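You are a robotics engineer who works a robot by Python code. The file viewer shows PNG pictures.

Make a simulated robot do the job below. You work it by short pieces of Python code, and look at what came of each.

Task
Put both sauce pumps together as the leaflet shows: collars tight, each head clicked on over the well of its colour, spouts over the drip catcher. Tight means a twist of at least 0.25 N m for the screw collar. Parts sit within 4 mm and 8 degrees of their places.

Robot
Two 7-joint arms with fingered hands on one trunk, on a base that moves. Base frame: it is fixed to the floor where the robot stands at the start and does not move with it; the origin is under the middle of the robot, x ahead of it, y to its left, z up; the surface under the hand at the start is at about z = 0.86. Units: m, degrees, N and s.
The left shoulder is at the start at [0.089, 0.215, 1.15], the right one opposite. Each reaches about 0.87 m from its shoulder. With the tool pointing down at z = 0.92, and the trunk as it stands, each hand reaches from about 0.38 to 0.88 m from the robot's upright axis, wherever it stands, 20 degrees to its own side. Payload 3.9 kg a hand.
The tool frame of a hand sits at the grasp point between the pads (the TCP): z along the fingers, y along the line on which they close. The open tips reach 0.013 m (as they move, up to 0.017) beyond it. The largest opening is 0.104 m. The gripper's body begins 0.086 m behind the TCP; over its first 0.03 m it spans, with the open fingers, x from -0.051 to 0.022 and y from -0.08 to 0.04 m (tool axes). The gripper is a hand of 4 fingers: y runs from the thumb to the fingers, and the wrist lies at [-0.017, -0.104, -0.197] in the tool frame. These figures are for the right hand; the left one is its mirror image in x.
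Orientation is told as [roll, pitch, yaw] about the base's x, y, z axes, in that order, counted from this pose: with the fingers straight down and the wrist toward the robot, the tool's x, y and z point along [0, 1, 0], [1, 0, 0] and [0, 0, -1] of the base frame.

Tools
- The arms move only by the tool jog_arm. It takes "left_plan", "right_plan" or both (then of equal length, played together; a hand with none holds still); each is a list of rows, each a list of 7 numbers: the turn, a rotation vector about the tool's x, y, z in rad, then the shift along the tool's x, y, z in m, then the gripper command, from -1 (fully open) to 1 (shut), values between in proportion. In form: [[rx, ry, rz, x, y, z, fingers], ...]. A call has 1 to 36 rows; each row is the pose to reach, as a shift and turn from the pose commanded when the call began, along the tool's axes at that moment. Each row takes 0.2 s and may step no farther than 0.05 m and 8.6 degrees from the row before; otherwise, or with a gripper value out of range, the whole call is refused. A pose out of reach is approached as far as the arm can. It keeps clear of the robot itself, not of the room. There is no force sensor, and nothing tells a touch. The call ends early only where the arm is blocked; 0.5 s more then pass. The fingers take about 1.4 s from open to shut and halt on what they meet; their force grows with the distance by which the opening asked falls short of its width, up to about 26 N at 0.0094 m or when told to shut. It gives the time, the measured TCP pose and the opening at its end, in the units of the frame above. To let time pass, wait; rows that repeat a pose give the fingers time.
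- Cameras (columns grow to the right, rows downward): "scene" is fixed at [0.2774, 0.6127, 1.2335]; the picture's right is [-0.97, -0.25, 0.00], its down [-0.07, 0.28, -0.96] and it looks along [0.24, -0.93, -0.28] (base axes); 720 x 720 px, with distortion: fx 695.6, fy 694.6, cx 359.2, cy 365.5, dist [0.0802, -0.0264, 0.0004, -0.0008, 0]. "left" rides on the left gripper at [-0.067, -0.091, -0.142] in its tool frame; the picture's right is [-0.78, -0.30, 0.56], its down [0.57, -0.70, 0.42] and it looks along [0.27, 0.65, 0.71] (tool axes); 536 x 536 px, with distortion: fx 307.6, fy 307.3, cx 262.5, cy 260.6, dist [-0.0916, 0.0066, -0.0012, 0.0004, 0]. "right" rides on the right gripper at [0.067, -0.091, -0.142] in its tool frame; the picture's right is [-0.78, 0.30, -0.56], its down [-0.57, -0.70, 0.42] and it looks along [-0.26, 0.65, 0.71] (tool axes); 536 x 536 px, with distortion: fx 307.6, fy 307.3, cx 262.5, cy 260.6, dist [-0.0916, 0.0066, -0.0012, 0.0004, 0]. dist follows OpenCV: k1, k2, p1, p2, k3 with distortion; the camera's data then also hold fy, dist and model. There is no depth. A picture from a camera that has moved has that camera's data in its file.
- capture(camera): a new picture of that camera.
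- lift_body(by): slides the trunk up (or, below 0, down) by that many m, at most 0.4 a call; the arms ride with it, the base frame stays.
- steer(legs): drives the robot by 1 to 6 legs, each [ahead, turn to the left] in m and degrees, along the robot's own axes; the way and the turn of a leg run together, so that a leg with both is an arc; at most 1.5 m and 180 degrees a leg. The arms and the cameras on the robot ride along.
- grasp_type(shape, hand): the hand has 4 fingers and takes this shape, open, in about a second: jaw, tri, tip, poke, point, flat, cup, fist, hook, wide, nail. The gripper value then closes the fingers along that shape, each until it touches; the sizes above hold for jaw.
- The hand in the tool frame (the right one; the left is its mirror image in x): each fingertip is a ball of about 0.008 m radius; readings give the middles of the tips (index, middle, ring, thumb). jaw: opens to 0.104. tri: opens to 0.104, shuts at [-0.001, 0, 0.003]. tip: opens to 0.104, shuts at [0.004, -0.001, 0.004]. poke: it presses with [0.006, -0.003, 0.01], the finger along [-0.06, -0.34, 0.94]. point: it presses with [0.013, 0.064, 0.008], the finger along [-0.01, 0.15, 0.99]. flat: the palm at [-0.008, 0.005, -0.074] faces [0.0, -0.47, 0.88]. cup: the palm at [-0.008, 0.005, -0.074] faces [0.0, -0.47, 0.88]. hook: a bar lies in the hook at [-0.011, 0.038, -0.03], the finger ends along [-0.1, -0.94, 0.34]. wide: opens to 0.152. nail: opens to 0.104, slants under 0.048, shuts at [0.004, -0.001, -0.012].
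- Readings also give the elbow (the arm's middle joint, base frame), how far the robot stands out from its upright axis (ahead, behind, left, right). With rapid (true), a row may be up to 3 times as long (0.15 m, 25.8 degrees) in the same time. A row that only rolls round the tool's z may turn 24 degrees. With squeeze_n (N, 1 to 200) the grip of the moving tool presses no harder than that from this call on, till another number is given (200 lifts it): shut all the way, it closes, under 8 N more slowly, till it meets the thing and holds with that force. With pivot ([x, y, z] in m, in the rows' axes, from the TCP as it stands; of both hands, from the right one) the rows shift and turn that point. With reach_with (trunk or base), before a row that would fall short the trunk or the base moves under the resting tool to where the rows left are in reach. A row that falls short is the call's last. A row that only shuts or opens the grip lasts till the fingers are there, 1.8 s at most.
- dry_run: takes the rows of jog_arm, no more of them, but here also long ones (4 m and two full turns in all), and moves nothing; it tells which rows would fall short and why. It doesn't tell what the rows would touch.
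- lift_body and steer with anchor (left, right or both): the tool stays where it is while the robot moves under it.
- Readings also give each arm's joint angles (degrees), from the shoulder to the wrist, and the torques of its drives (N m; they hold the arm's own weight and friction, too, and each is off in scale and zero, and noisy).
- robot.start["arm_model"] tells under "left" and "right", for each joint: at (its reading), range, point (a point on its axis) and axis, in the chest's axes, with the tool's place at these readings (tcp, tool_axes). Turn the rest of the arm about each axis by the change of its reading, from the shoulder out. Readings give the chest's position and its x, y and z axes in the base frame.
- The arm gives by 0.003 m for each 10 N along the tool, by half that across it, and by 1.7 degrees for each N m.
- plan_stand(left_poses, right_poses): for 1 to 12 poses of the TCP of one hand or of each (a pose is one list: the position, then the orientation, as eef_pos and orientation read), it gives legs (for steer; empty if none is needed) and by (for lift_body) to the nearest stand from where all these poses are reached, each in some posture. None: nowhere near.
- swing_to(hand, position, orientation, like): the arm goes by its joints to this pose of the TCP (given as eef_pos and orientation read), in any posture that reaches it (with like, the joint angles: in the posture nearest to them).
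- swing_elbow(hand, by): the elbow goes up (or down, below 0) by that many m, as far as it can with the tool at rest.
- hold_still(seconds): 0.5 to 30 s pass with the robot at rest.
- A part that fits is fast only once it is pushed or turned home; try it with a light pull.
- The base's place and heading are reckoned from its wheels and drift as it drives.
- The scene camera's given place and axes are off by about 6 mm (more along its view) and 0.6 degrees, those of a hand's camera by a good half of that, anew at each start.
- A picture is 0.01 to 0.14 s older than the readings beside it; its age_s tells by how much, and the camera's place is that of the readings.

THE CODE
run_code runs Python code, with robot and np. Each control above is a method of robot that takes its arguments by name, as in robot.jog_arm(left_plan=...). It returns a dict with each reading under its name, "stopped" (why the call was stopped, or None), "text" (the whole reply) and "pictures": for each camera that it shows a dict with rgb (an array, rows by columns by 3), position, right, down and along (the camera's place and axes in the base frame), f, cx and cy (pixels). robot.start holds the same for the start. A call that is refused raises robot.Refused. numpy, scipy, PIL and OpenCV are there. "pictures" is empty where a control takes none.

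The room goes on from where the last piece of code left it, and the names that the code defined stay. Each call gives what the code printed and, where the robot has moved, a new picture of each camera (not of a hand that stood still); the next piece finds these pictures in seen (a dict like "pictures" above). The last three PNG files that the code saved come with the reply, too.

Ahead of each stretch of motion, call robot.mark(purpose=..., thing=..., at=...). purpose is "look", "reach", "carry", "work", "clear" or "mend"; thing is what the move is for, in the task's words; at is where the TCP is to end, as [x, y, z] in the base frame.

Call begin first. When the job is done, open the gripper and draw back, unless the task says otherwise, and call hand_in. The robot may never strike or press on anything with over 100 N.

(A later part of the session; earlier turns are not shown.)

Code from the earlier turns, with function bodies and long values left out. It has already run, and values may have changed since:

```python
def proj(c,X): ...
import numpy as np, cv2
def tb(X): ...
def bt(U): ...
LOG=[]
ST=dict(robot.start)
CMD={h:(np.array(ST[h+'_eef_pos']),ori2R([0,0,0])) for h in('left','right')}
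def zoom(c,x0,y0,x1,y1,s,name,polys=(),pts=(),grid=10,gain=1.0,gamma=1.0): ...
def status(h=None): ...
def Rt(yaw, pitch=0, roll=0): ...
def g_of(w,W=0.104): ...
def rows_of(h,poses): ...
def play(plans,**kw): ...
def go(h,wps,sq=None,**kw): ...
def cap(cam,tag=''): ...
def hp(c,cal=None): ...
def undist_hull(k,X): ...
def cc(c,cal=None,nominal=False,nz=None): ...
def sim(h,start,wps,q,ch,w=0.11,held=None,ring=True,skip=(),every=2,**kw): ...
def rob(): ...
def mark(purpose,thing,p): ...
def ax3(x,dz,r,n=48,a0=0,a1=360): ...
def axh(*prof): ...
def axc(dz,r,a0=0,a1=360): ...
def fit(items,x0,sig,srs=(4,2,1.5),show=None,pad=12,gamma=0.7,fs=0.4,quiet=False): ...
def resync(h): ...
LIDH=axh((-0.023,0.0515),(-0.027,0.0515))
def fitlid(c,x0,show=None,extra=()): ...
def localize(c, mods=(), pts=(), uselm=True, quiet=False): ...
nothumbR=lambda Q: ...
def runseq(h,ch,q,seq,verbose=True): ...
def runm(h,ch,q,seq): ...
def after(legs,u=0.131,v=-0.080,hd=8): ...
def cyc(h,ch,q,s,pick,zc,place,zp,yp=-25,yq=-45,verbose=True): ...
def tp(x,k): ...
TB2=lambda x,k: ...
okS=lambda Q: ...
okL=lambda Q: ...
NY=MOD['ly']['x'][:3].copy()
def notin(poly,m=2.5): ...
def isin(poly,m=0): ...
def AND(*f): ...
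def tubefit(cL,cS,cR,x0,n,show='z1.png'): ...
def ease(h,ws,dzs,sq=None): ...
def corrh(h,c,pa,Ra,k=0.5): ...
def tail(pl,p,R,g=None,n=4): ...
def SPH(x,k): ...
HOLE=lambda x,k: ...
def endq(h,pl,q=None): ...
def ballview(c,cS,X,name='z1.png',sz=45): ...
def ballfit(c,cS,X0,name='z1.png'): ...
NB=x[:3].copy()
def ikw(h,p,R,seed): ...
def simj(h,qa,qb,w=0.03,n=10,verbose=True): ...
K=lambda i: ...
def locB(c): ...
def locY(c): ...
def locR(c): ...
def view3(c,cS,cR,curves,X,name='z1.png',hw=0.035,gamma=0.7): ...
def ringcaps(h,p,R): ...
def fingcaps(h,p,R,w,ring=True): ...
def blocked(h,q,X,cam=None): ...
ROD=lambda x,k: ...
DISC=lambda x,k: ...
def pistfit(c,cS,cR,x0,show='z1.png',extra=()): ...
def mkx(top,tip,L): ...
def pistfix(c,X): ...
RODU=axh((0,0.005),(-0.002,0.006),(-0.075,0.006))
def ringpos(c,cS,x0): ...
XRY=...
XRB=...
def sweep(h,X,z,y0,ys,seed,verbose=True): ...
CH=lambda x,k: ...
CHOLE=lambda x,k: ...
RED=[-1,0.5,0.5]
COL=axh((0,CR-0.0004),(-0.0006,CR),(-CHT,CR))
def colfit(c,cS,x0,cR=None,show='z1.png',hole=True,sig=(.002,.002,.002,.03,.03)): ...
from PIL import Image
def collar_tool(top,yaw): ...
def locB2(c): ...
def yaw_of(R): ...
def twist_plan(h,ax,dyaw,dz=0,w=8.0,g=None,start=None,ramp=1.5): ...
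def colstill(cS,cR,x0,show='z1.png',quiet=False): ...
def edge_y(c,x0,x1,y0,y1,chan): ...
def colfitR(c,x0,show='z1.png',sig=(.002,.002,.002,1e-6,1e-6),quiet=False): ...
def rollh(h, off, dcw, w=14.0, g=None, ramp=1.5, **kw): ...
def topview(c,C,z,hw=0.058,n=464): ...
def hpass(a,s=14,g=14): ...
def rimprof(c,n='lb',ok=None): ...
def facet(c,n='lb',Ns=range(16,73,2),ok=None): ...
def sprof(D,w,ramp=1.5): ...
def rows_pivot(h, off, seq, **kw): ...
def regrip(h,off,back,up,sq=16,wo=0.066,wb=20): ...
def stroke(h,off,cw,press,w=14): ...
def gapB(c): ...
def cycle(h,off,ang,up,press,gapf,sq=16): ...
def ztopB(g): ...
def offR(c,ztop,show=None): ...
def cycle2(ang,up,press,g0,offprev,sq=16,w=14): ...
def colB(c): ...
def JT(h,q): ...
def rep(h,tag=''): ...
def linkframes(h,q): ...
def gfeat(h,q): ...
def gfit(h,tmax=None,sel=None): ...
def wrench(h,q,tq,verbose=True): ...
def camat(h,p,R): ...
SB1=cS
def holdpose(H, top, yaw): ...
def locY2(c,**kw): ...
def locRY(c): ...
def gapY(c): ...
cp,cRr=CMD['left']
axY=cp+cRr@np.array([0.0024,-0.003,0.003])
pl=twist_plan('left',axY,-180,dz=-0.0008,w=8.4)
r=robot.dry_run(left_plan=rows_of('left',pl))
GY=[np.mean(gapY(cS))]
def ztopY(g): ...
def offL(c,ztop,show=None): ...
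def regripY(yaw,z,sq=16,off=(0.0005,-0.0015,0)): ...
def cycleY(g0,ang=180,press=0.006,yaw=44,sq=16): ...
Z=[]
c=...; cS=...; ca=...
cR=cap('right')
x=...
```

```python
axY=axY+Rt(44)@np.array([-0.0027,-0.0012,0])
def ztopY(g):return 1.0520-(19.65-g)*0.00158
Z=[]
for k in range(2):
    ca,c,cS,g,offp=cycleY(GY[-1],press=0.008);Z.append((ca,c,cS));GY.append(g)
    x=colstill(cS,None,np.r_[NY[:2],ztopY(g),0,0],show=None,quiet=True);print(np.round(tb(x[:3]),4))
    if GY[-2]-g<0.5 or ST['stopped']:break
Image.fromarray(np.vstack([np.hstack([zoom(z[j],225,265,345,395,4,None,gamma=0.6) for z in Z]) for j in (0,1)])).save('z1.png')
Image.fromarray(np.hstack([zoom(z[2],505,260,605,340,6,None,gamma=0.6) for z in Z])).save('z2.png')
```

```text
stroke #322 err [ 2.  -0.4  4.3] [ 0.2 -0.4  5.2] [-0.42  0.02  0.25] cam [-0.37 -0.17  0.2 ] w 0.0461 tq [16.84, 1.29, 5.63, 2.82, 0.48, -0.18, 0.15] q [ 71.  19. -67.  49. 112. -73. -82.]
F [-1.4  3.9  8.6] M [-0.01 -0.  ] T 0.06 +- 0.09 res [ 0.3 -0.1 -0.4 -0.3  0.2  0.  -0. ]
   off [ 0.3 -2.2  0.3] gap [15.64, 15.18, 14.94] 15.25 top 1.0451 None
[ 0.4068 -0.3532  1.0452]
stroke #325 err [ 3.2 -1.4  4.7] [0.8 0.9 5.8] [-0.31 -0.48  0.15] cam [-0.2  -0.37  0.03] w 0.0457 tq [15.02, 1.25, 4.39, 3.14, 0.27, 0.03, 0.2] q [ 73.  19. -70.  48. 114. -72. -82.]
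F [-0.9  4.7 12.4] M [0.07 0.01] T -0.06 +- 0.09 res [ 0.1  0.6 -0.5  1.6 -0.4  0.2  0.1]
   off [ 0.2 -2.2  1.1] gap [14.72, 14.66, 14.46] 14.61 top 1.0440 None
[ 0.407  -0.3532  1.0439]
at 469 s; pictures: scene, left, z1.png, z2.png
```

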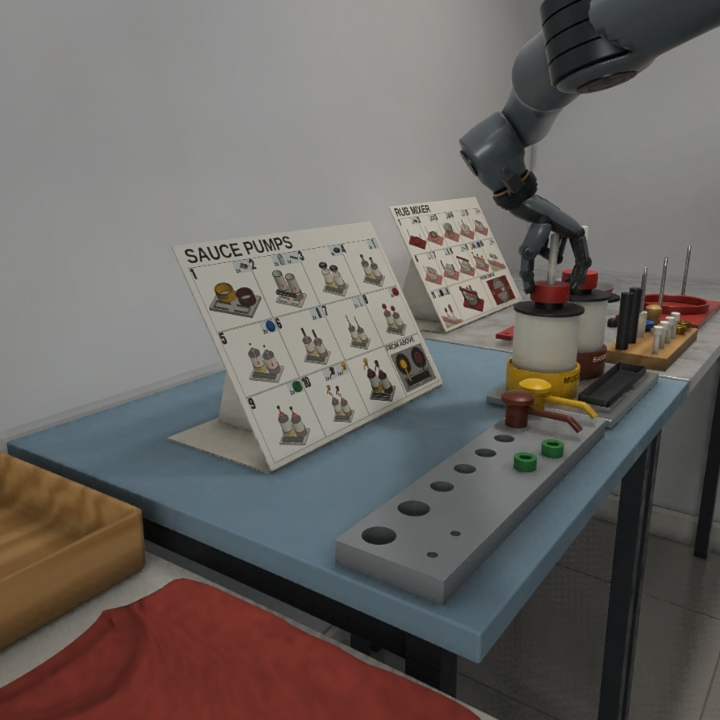

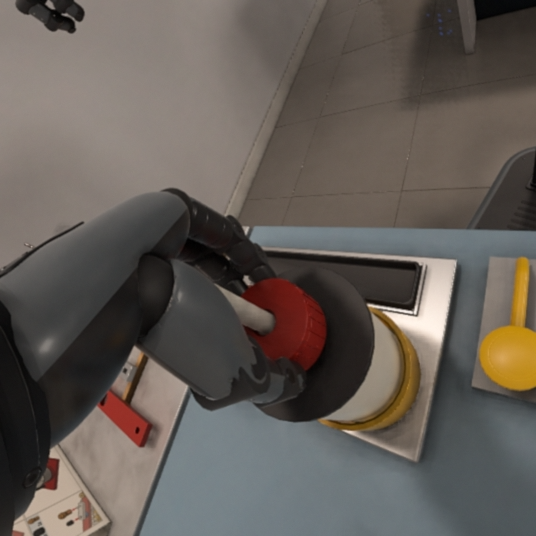

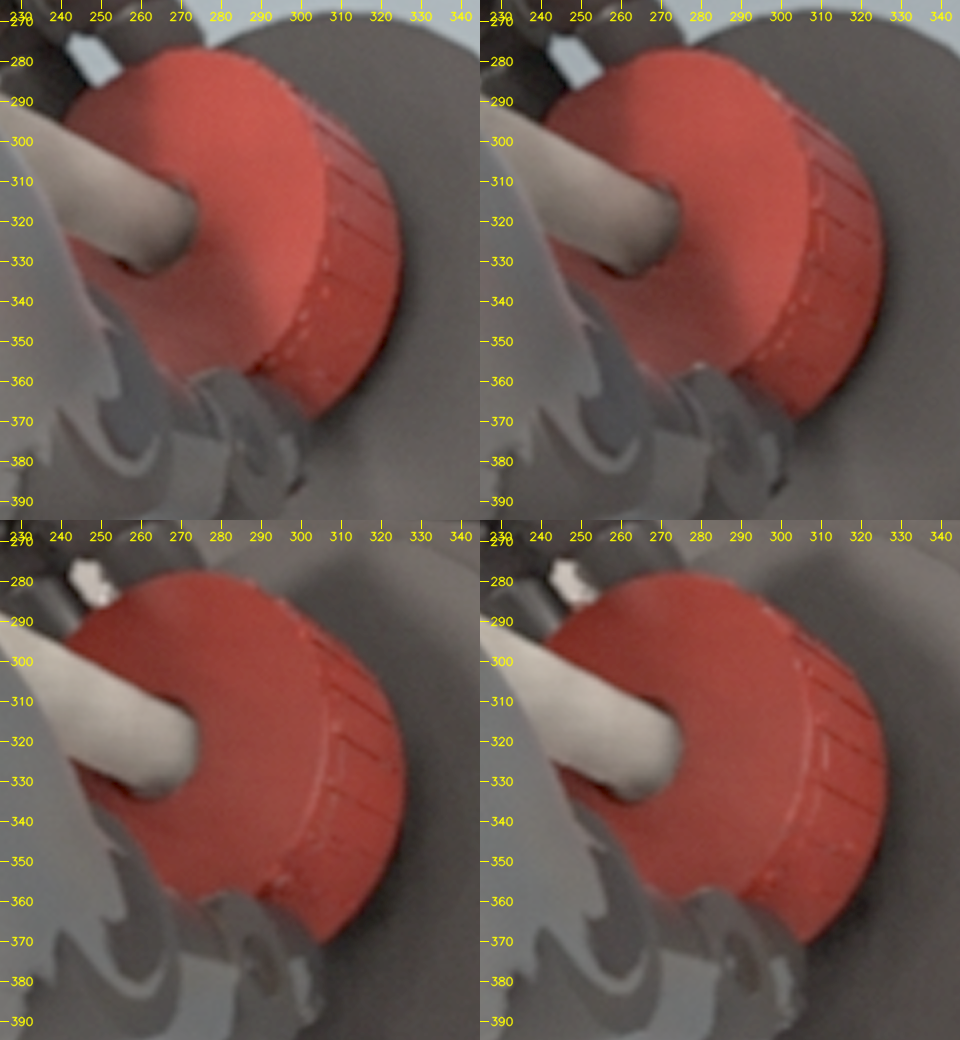

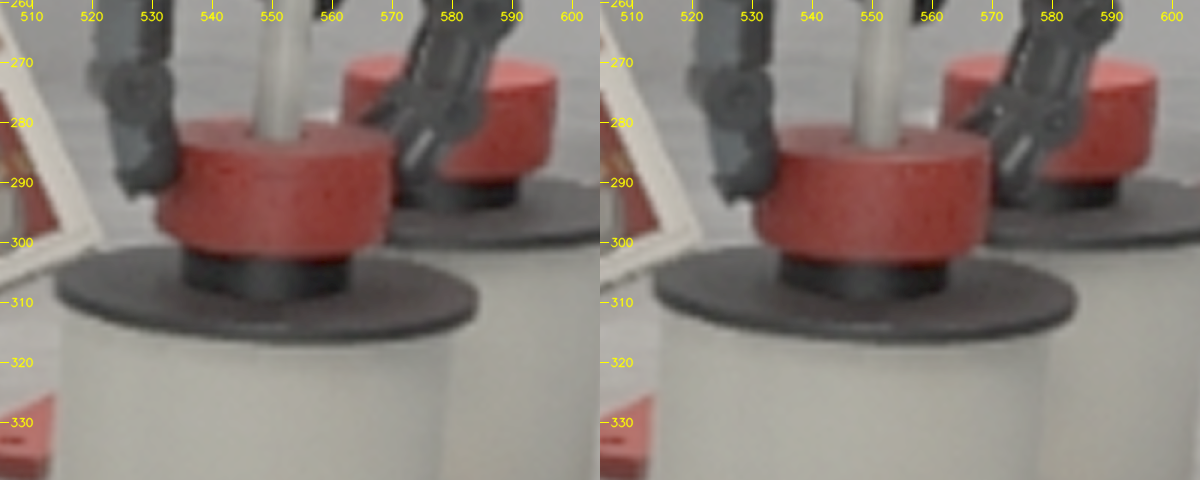

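```python
regripY(44,1.0445,sq=200);ca=rep('left','gripped');wrench('left',ST['left_joint angles'],ST['left_joint torques'])
o0=offL(ca,1.0439);o=np.clip(o0,-0.0035,0.0035);o[1]=0.6*o[1]-0.0006;o[0]*=0.8;offp=o;print(np.round(o0*1e3,1))
rows_pivot('left',offp,[(0,d,1) for d in sprof(0.013,0.005,1)]+[(a,0.013,1) for a in sprof(105,12)])
c1=rep('left','105');wrench('left',ST['left_joint angles'],ST['left_joint torques']);cS=cap('scene')
x=colstill(cS,None,np.r_[NY[:2],1.0432,0,0],show=None,quiet=True);print(np.round(tb(x[:3]),4),gapY(cS))
Image.fromarray(np.hstack([zoom(k,220,255,350,420,4.5,None,gamma=0.6) for k in (ca,c1)])).save('z1.png')
```

```text
gripped #327 err [-0.9 -0.  -0.6] [ 0.9 -0.9  0.2] [ 0.21  0.07 -0.15] cam [ 0.17  0.09 -0.3 ] w 0.0467 tq [19.33, 1.6, 9.24, 2.26, -1.73, -0.49, 0.26] q [  69.    8.  -79.   64.   45. -103.  134.]
F [-0.2 -0.8 -0.7] M [0. 0.] T -0.10 +- 0.09 res [ 0.1  0.  -0.   0.   0.   0.  -0. ]
[-0.4 -2.1  0.8]
105 #328 err [3.2 0.8 9.9] [ 2.8  1.4 11.7] [-0.37 -0.07  0.95] cam [-0.33 -0.06  0.85] w 0.0429 tq [10.86, -0.51, 3.09, 2.91, 0.18, 0.92, -0.02] q [ 75.  40. -97.  92.  48. -33.  55.]
F [-6.   5.6 20.9] M [-0.02  0.02] T 0.33 +- 0.09 res [ 0.9 -0.1 -1.   0.1 -0.4  0.1  0.1]
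[ 0.4089 -0.3526  1.0438] [14.12, 9.92, 9.51]
at 478 s; pictures: scene, left, z1.png
```

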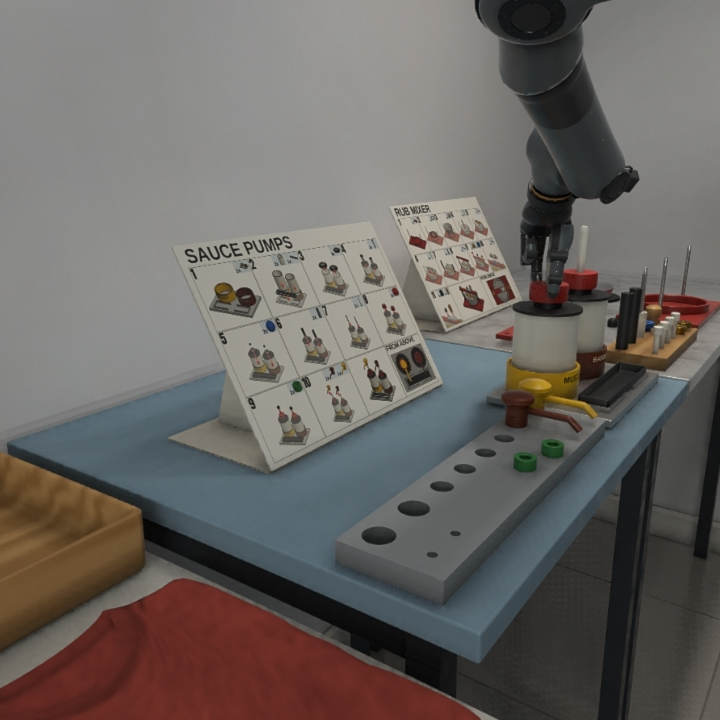

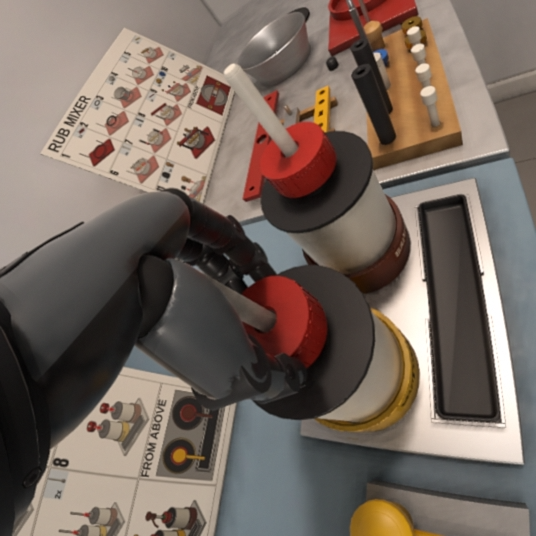

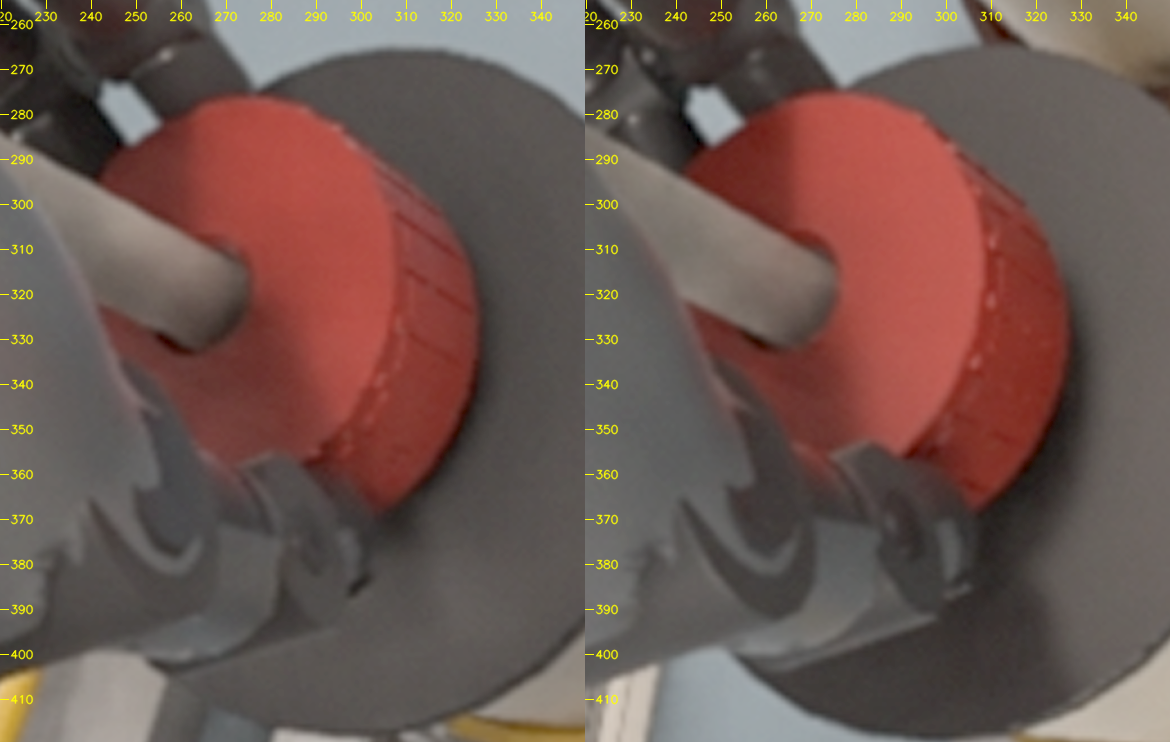

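```python
rows_pivot('left',offp,[(0,d,1) for d in sprof(0.006,0.004,1)]+[(a,0.006,1) for a in sprof(35,6,1)])
c2=rep('left','140');wrench('left',ST['left_joint angles'],ST['left_joint torques']);cS=cap('scene');cR=cap('right');locRY(cR)
x=colstill(cS,cR,np.r_[NY[:2],1.0432,0,0],show='z2.png');print(np.round(tb(x[:3]),4),gapY(cS))
Image.fromarray(np.hstack([zoom(k,220,255,350,420,4.5,None,gamma=0.6) for k in (c1,c2)])).save('z1.png')
```

```text
140 #330 err [ 4.1 -1.8 14.7] [ 4.2 -0.3 16. ] [-0.78 -0.06  1.15] cam [-0.69 -0.07  1.1 ] w 0.0434 tq [6.42, -1.53, -1.15, 3.88, 0.78, -1.53, -0.23] q [ 79.  36. -93.  80. 106. -31. -27.]
F [-6.3  4.8 27.6] M [ 0.   -0.04] T 0.54 +- 0.11 res [ 0.2 -0.6  0.1 -0.8  0.6 -0.2 -0.1]
fit [ 0.2567 -0.4732  1.0434  0.      0.    ] sd [0.2 0.1 0.1] [(331, 30, 0.17, -0.09), (332, 50, 0.19, 0.12)]
[ 0.4068 -0.3526  1.0434] [9.96, 12.74, 14.17]
at 480 s; pictures: scene, left, z2.png, z1.png
```

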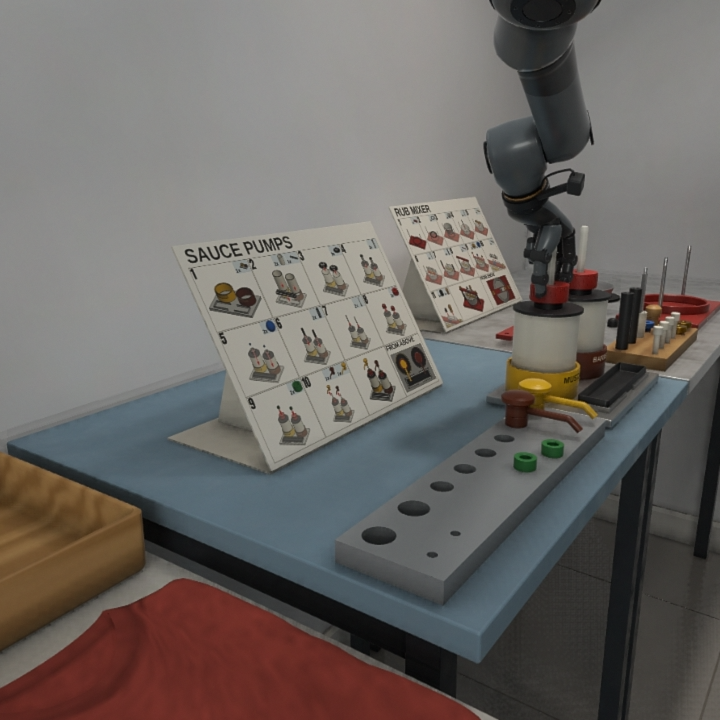

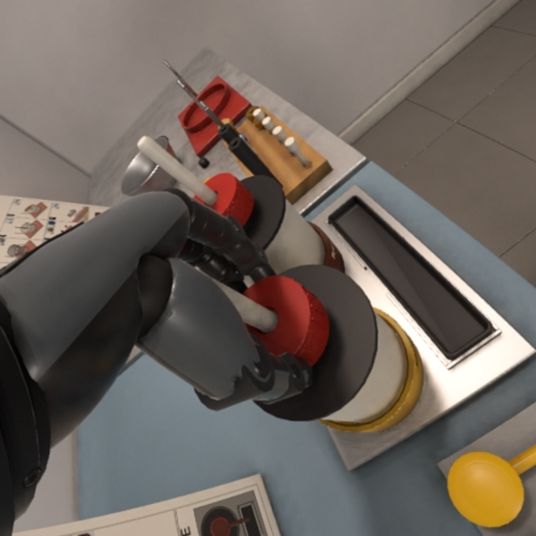

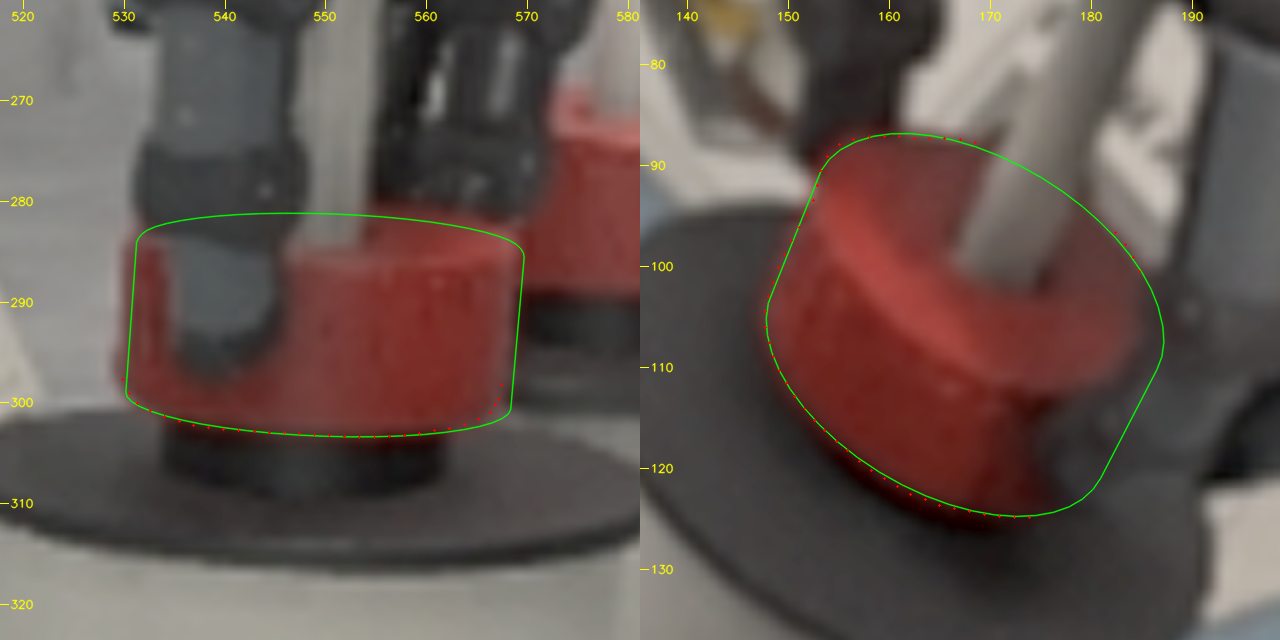

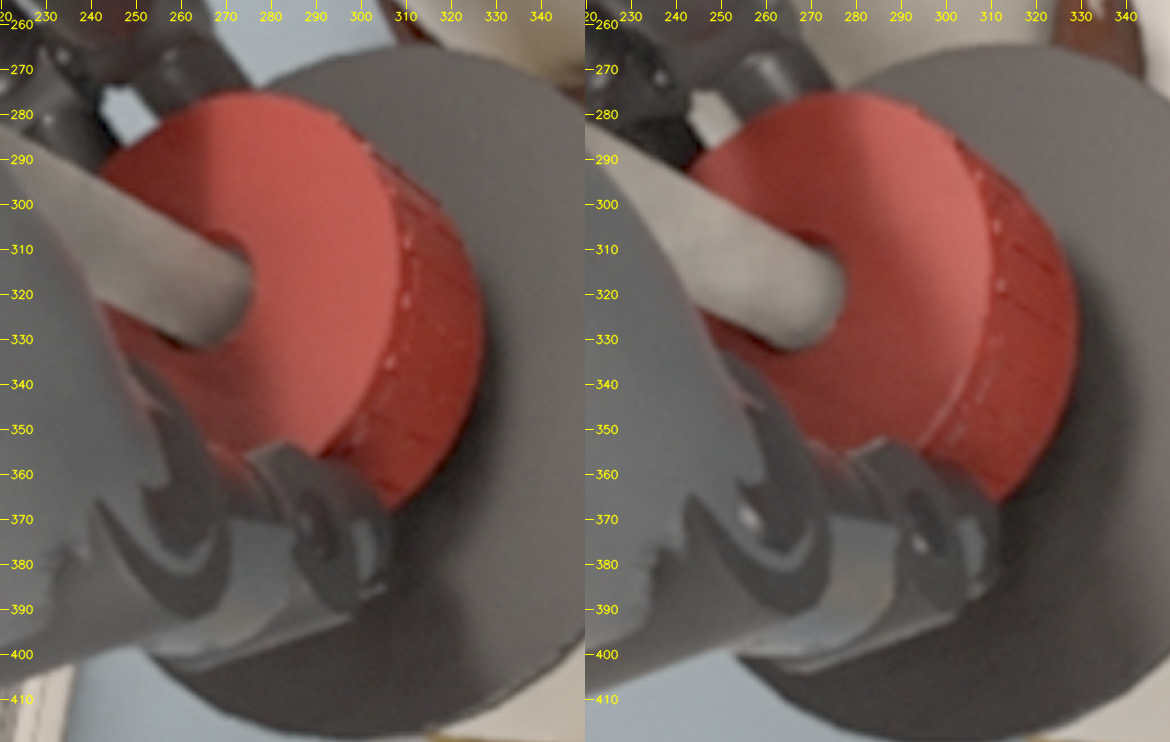

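```python
Image.fromarray(zoom(LOG[290],330,0,536,200,5,None,gamma=0.7)).save('z3.png')
rings=[bt([0.3125,-0.06,0.8955]),bt([0.3125,-0.11,0.8955])]
t=[]
for i in (167,170,181,184,191,196,213,272,296,222):
    k=cc(LOG[i]);u,v=proj(k,(rings[0]+rings[1])/2);d=np.linalg.norm(k['position']-rings[0]);print(i,LOG[i]['cam'],'nz' in LOG[i],np.round([u,v]),round(d,3))
    s=0.05*k['f']/d
    t.append(cv2.resize(zoom(LOG[i],u-s,v-s,u+s+1e-6,v+s+1e-6,200/s,None,gamma=0.7,grid=20),(400,400)))
Image.fromarray(np.vstack([np.hstack(t[:5]),np.hstack(t[5:])])).save('z1.png')
```

```text
167 left True [321. 442.] 0.235
170 left True [328. 441.] 0.248
181 left True [403. 338.] 0.209
184 left True [410. 339.] 0.218
191 left True [447. 315.] 0.28
196 left True [447. 320.] 0.29
213 left True [485. 265.] 0.291
272 left False [474. 494.] 0.449
296 left True [216. 458.] 0.559
222 scene False [538. 448.] 0.844
at 480 s; pictures: z3.png, z1.png
```

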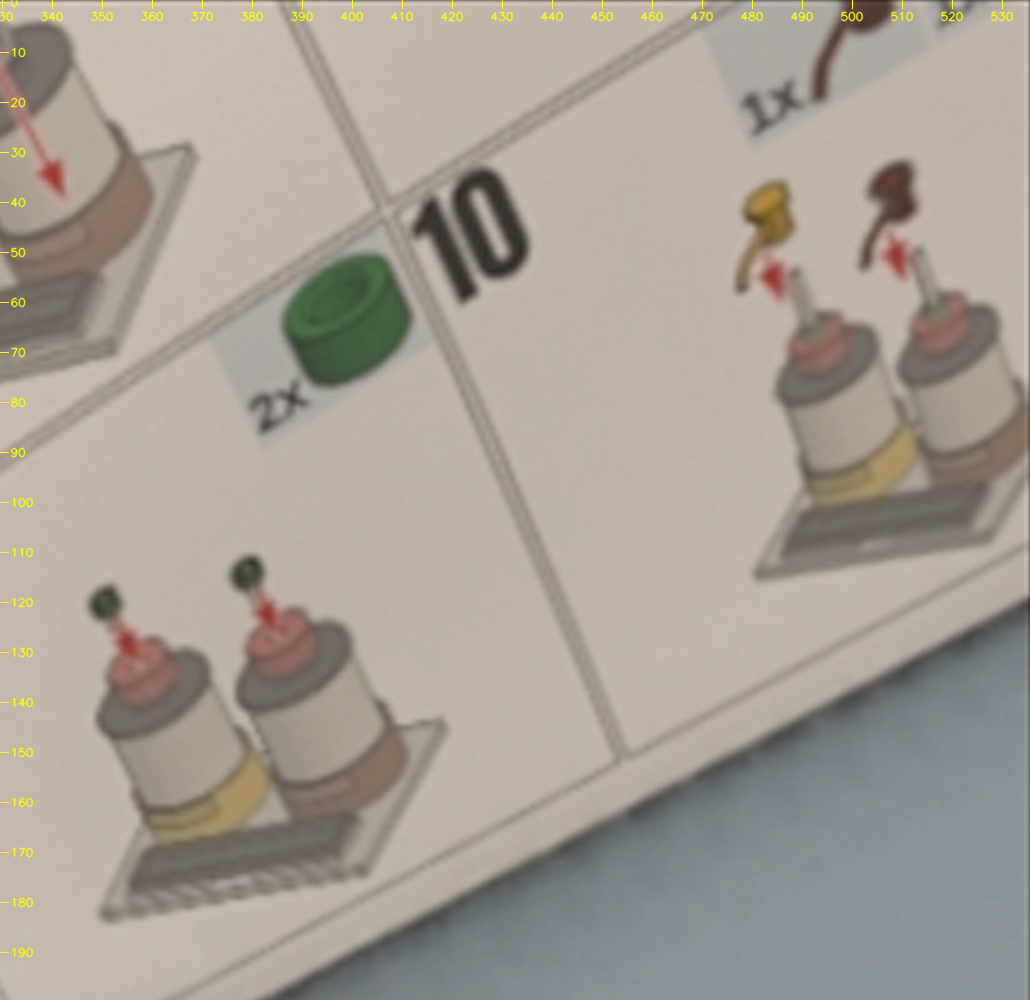

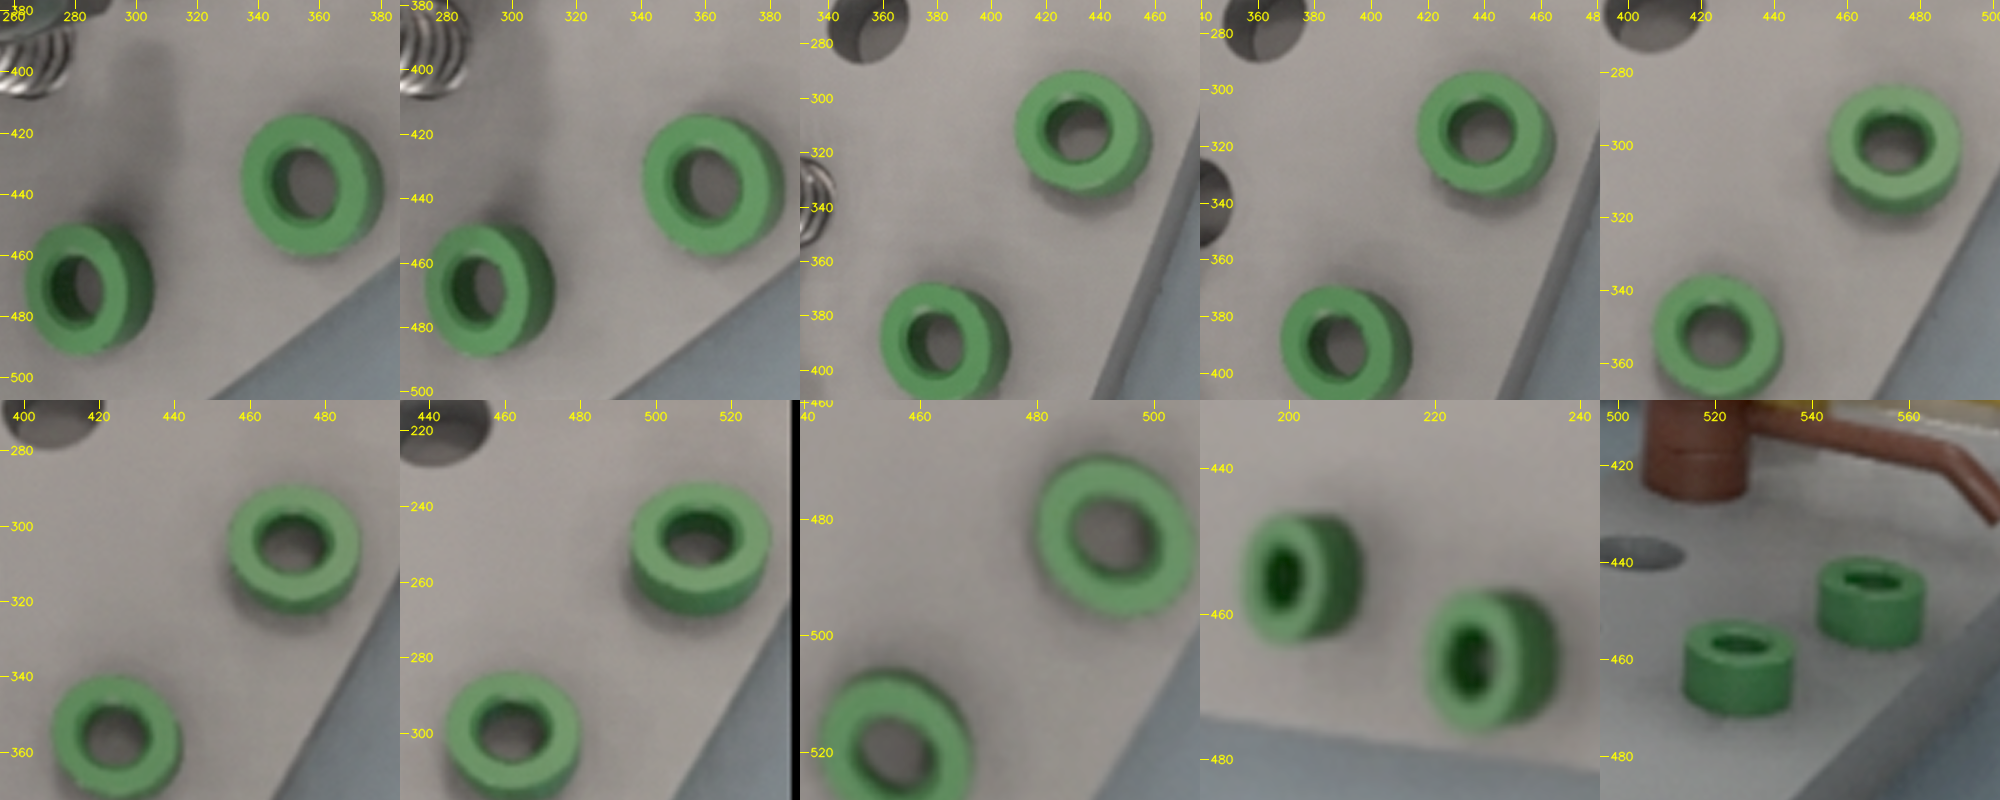

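```python
GRN=[-0.5,1,-0.5]
def RGv(x,k):return undist_hull(k,np.vstack([ax3(x,0,x[5]),ax3(x,-x[6],x[5])]))
XG=[]
for j,r0 in enumerate(rings):
    its=[(LOG[i],RGv,dict(chan=GRN,pol=1,th=4)) for i in (167,181,184,191,213,296,222)]
    x=fit(its,np.r_[r0,0,0,0.0127,0.013],[.003,.003,.002,1e-6,1e-6,.001,.002],srs=(6,3,1.5),show='z%d.png'%(j+1));XG.append(x);print(tb(x[:3]),x[5:])
```

```text
fit [ 0.2765 -0.1574  0.8966  0.      0.      0.0067  0.    ] sd [0.  0.  0.2 0.  0.2] [(167, 45, 0.22, 0.05), (181, 44, 0.24, 0.03), (184, 46, 0.45, 0.08), (191, 39, 0.45, -0.29), (213, 38, 0.17, -0.01), (296, 14, 0.53, -0.53), (222, 7, 0.11, -0.11)]
[ 0.3142 -0.05    0.8966] [0.0067 0.    ]
fit [ 0.2459 -0.2052  0.8963  0.      0.      0.0066  0.0003] sd [0.  0.  0.2 0.  0.3] [(167, 47, 0.25, 0.02), (181, 48, 0.17, 0.1), (184, 47, 0.49, 0.13), (191, 36, 0.28, -0.21), (213, 36, 0.47, -0.21), (296, 18, 0.53, -0.53)]
[ 0.3024 -0.1055  0.8963] [0.0066 0.0003]
at 480 s; pictures: z1.png, z2.png
```

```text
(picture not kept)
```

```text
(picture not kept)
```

```python
print(RED);GRN=[0.5,-1,0.5];XG0=XG;XG=[]
for j in range(2):
    its=[(LOG[i],RGv,dict(chan=GRN,pol=1,th=3)) for i in (167,181,191,213,296,222)]
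    x=fit(its,np.r_[XG0[j][:2],0.8975,0,0,0.013,0.014],[.002,.002,.002,1e-6,1e-6,.001,.002],srs=(3,1.5),show='z1.png' if j else None);XG.append(x);print(tb(x[:3]),x[5:])
```

```text
[-1, 0.5, 0.5]
fit [ 0.2769 -0.1575  0.8974  0.      0.      0.0127  0.0131] sd [0.  0.  0.1 0.  0.2] [(167, 89, 0.11, 0.04), (181, 92, 0.18, 0.15), (191, 73, 0.27, -0.15), (213, 71, 0.45, 0.1), (296, 38, 0.37, -0.37), (222, 49, 0.24, -0.11)]
[ 0.3146 -0.05    0.8974] [0.0127 0.0131]
fit [ 0.246  -0.2052  0.8976  0.      0.      0.0127  0.0131] sd [0.  0.  0.1 0.  0.2] [(167, 87, 0.12, 0.01), (181, 95, 0.19, 0.15), (191, 73, 0.39, -0.07), (213, 74, 0.42, -0.01), (296, 42, 0.35, -0.35), (222, 47, 0.34, -0.24)]
[ 0.3025 -0.1056  0.8976] [0.0127 0.0131]
at 480 s; pictures: z1.png
```

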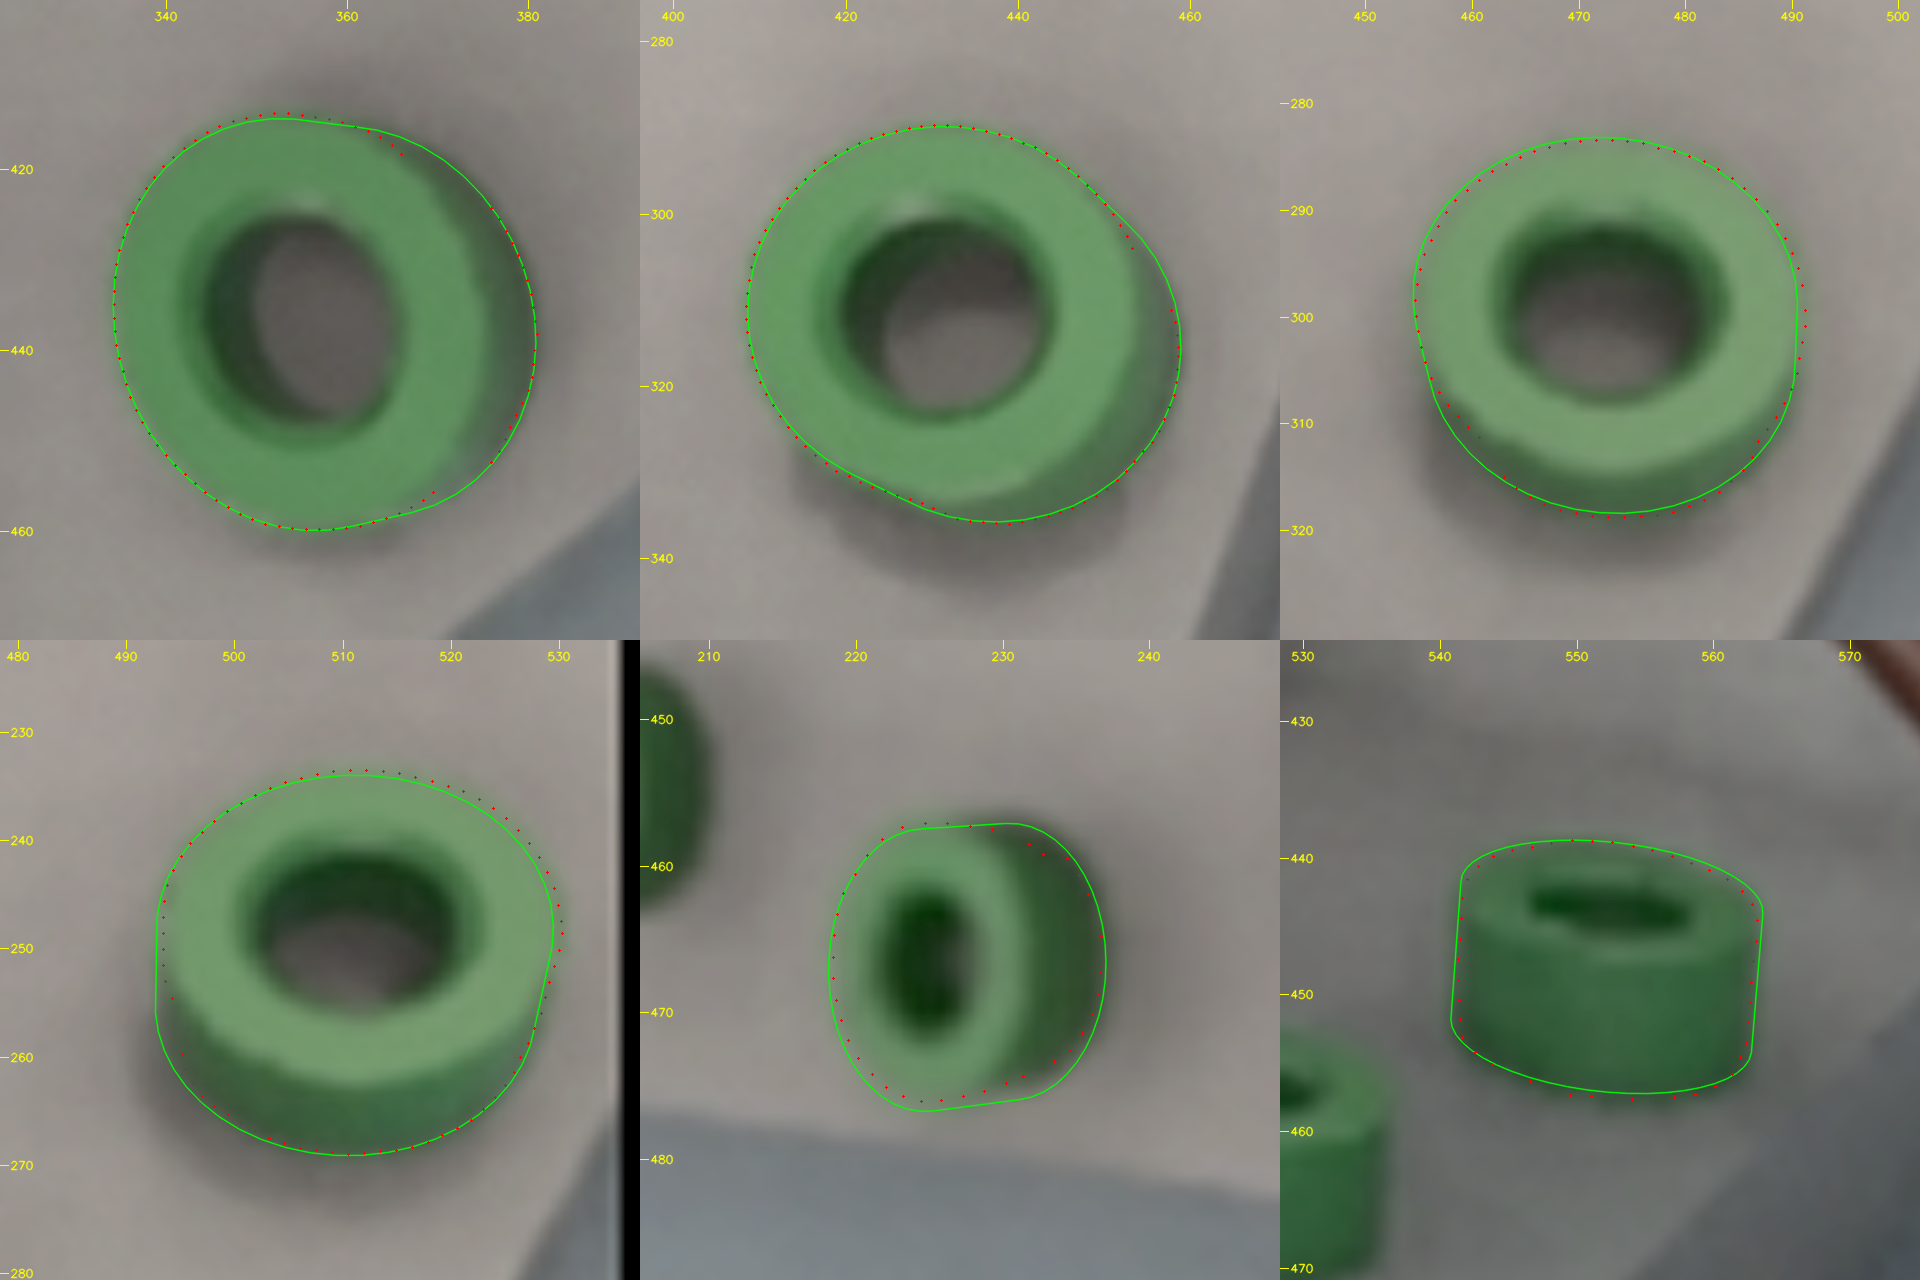

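```python
RGR,RGH=0.0127,0.0133
RING=axh((0,RGR),(-RGH,RGR));RHO=axc(-0.001,0.0067);RTOP=axc(0,RGR)
XGA,XGB=XG[0][:5].copy(),XG[1][:5].copy()
pGh=np.r_[XGB[:2],0.945]
mark('clear','red collar',np.r_[NY[:2],1.18])
g=g_of(0.066)
rows_pivot('left',offp,[(0,-d,1) for d in sprof(0.016,0.006,1)]+[(0,-0.016,g)])
c=rep('left','let go')
cp,cRr=CMD['left']
go('left',[(np.r_[cp[:2],1.18],cRr,g_of(0.06))],v=0.04)
status('left');qa=np.array(ST['left_joint angles'])
cU=cap('left','above Y');cS=cap('scene','collars done');cR=cap('right','collars done')
for yaw in (-20,0):
    for seed in ([-8,-8,10,130,6,-88,-20],[-8,15,0,130,6,-88,10]):
        qb,e=ikw('left',pGh,Rt(yaw),np.array(seed,float));print(yaw,np.round(qb),round(e,4),blocked('left',qb,XGB[:3]));simj('left',qa,qb,w=0.06,verbose=False)
```

```text
let go #333 err [ 1.  -0.3  0.2] [-0.3 -0.9  1.3] [-0.2  -0.01 -0.05] cam [-0.1   0.11  0.06] w 0.0662 tq [20.28, 3.86, 11.35, -0.34, -0.71, 0.75, 0.2] q [ 80.  37. -94.  81. 108. -32. -28.]
left p [ 0.2533 -0.4816  1.1786] tb [ 0.4066 -0.3617  1.1786] ori [0.1, -0.2, -116.3] w 0.0603 err mm [-2.5 -1.  -1.4] deg [-0.2  -0.01  0.15]
   q [92.0, 46.1, -89.4, 90.7, 113.0, -40.8, -21.3] elb [0.305 0.062 1.468] tq [19.1, 3.45, 12.77, -2.02, -0.59, 0.73, 0.11]
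   t 484.0 stopped None chest [-0.175, -0.0553, 1.4015] [-0.1751, -0.056, -41.4]
-20 [-29. -20. -15. 118. -20. -57.  -4.] 0.0 [(0.117, 'wrist'), (0.16, 'cross')]
(0.026, 'fing', 'heads')
-20 [-24.   4. -24. 119. -16. -60.  19.] 0.0 [(0.117, 'wrist'), (0.162, 'cross')]
(0.023, 'fing', 'lidY')
0 [-29. -20. -20. 113. -40. -56.  26.] 0.0001 [(0.128, 'wrist'), (0.18, 'cross')]
(0.021, 'fing', 'tubeY')
0 [-25.  -2. -26. 114. -34. -64.  41.] 0.0001 [(0.128, 'wrist'), (0.181, 'cross')]
(0.011, 'fing', 'lidY')
at 484 s; pictures: scene, left
```

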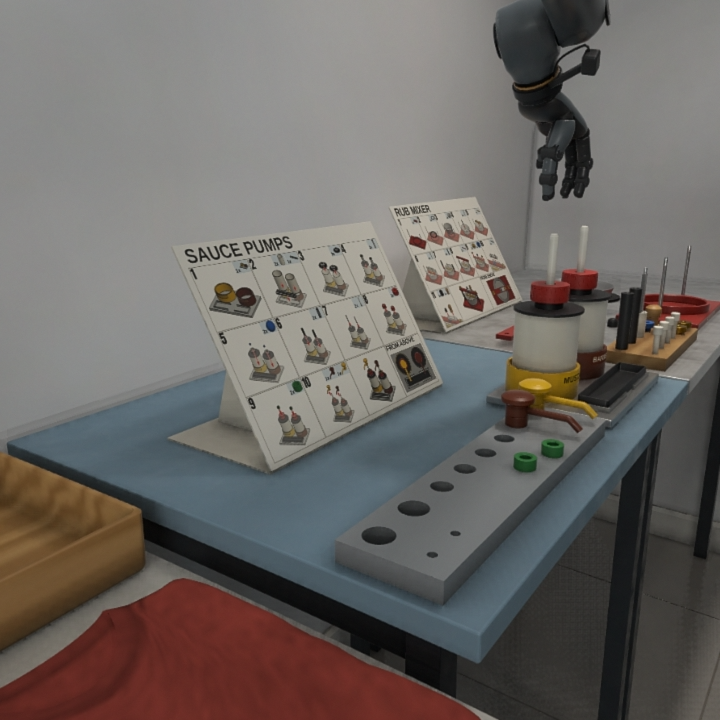

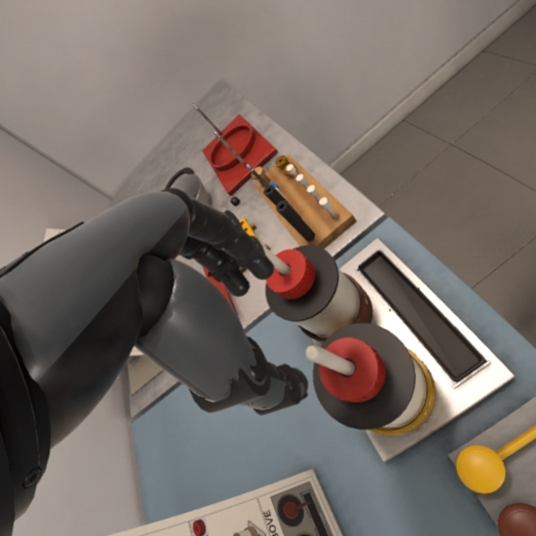

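```python
localize(cR,[],uselm=True);print(np.round(LOG[298]['nz']*1e3,1))
k298=dict(LOG[298]);k298.pop('nz');localize(k298,[],uselm=True)
cR['nz']=cR['nz']+(LOG[298]['nz']-k298['nz'])
DNZR=LOG[298]['nz']-k298['nz']
def locR2(c):localize(c,[],uselm=True,quiet=True);c['nz']=c['nz']+DNZR
PL={}
for n,N,XR in (('ly',NY,XRY),('lb',NB,XRB)):
    okS=(lambda Q:(Q[:,1]>308)|(Q[:,0]<528)) if n=='ly' else (lambda Q:(Q[:,0]>586)&(Q[:,1]>298)&(Q[:,0]<606))
    xl=fit([(cS,LIDH,dict(pol=1,ok=okS)),(cR,LIDH,dict(pol=1))],np.r_[N,0,0],[.002,.002,.0005,.01,.01],srs=(3,2,1.5))
    xc=colstill(cS,cR,np.r_[xl[:2],1.0432,0,0],show=None)
    xr=fit([(cS,RODU,dict(th=2)),(cR,RODU,dict(th=3))],np.r_[xc[:2],1.118,0,0],[.002,.002,.001,.015,.015],srs=(2,1.5),show='z1.png' if n=='ly' else 'z2.png')
    PL[n]=(xl,xc,xr);print(n,'lid',tb(xl[:3]),'collar',tb(xc[:3]),'rod',tb(xr[:3]),'was',tb(N))
for z,yaw in ((1.05,-20),(1.08,-10),(1.10,-10)):
    pm=bt([0.305,-0.09,z]);qb,e=ikw('left',pm,Rt(yaw),np.array([-15,0,-10,130,-15,-80,10.]));print(z,yaw,np.round(qb),round(e,4));simj('left',qa,qb,w=0.06,verbose=False)
    sim('left',(pm,Rt(yaw)),[(np.r_[XGB[:2],0.90],Rt(-5))],qb,rob(),w=0.045,ring=False,every=0)
```

```text
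loc #336 [ 0.2  0.3  0.1  0.6 -1.   0.4] lm 43 []
[ 0.6  0.3  0.3 -0.  -0.9 -0.9]
  loc #298 [ 0.3  0.   0.2  0.1 -1.3 -0.6] lm 43 []
fit [ 0.2571 -0.4759  1.0308 -0.0012 -0.0073] sd [0.2 0.1 0.1 3.  2.9] [(335, 64, 0.18, 0.09), (336, 94, 0.11, 0.05)]
fit [ 0.257  -0.4759  1.043   0.      0.    ] sd [0.2 0.1 0.1] [(335, 31, 0.13, 0.06), (336, 76, 0.19, 0.19)]
fit [ 0.257  -0.4762  1.1186  0.0018  0.02  ] sd [0.2 0.2 0.2 3.9 5.2] [(335, 71, 0.67, -0.6), (336, 62, 0.18, -0.17)]
ly lid [ 0.4081 -0.3551  1.0308] collar [ 0.408 -0.355  1.043] rod [ 0.4081 -0.3553  1.1186] was [ 0.4071 -0.3524  1.031 ]
fit [ 0.209  -0.6027  1.0309 -0.0014 -0.0107] sd [0.3 0.2 0.2 4.4 3.9] [(335, 13, 0.03, 0.02), (336, 100, 0.07, 0.03)]
fit [ 0.2095 -0.6028  1.0429  0.      0.    ] sd [0.2 0.1 0.1] [(335, 21, 0.1, 0.05), (336, 74, 0.31, 0.31)]
fit [ 0.2086 -0.6032  1.1181  0.0012 -0.0117] sd [0.2 0.2 0.2 3.9 4.8] [(335, 64, 0.34, -0.33), (336, 71, 0.11, 0.11)]
lb lid [ 0.4077 -0.4906  1.0309] collar [ 0.4082 -0.4905  1.0429] rod [ 0.4075 -0.4913  1.1181] was [ 0.4103 -0.4878  1.0311]
1.05 -20 [-22.  -3. -21. 135. -15. -78.   9.] 0.0002
(0.04, 'thumbtip', 'rodY')
worst (0.022, 'fing', 'heads', 5) emax 0.0001 q [-27. -10. -20. 107. -33. -52.  31.]
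1.08 -10 [-20.  -6. -24. 136. -25. -84.  17.] 0.0
(0.041, 'thumbtip', 'rodY')
worst (0.022, 'fing', 'heads', 6) emax 0.0002 q [-26.  -6. -22. 107. -33. -53.  34.]
1.1 -10 [-17.  -6. -24. 138. -25. -89.  16.] 0.0
(0.042, 'thumbtip', 'rodY')
worst (0.022, 'fing', 'heads', 7) emax 0.0002 q [-26.  -5. -22. 107. -32. -54.  35.]
at 484 s; pictures: z1.png, z2.png
```

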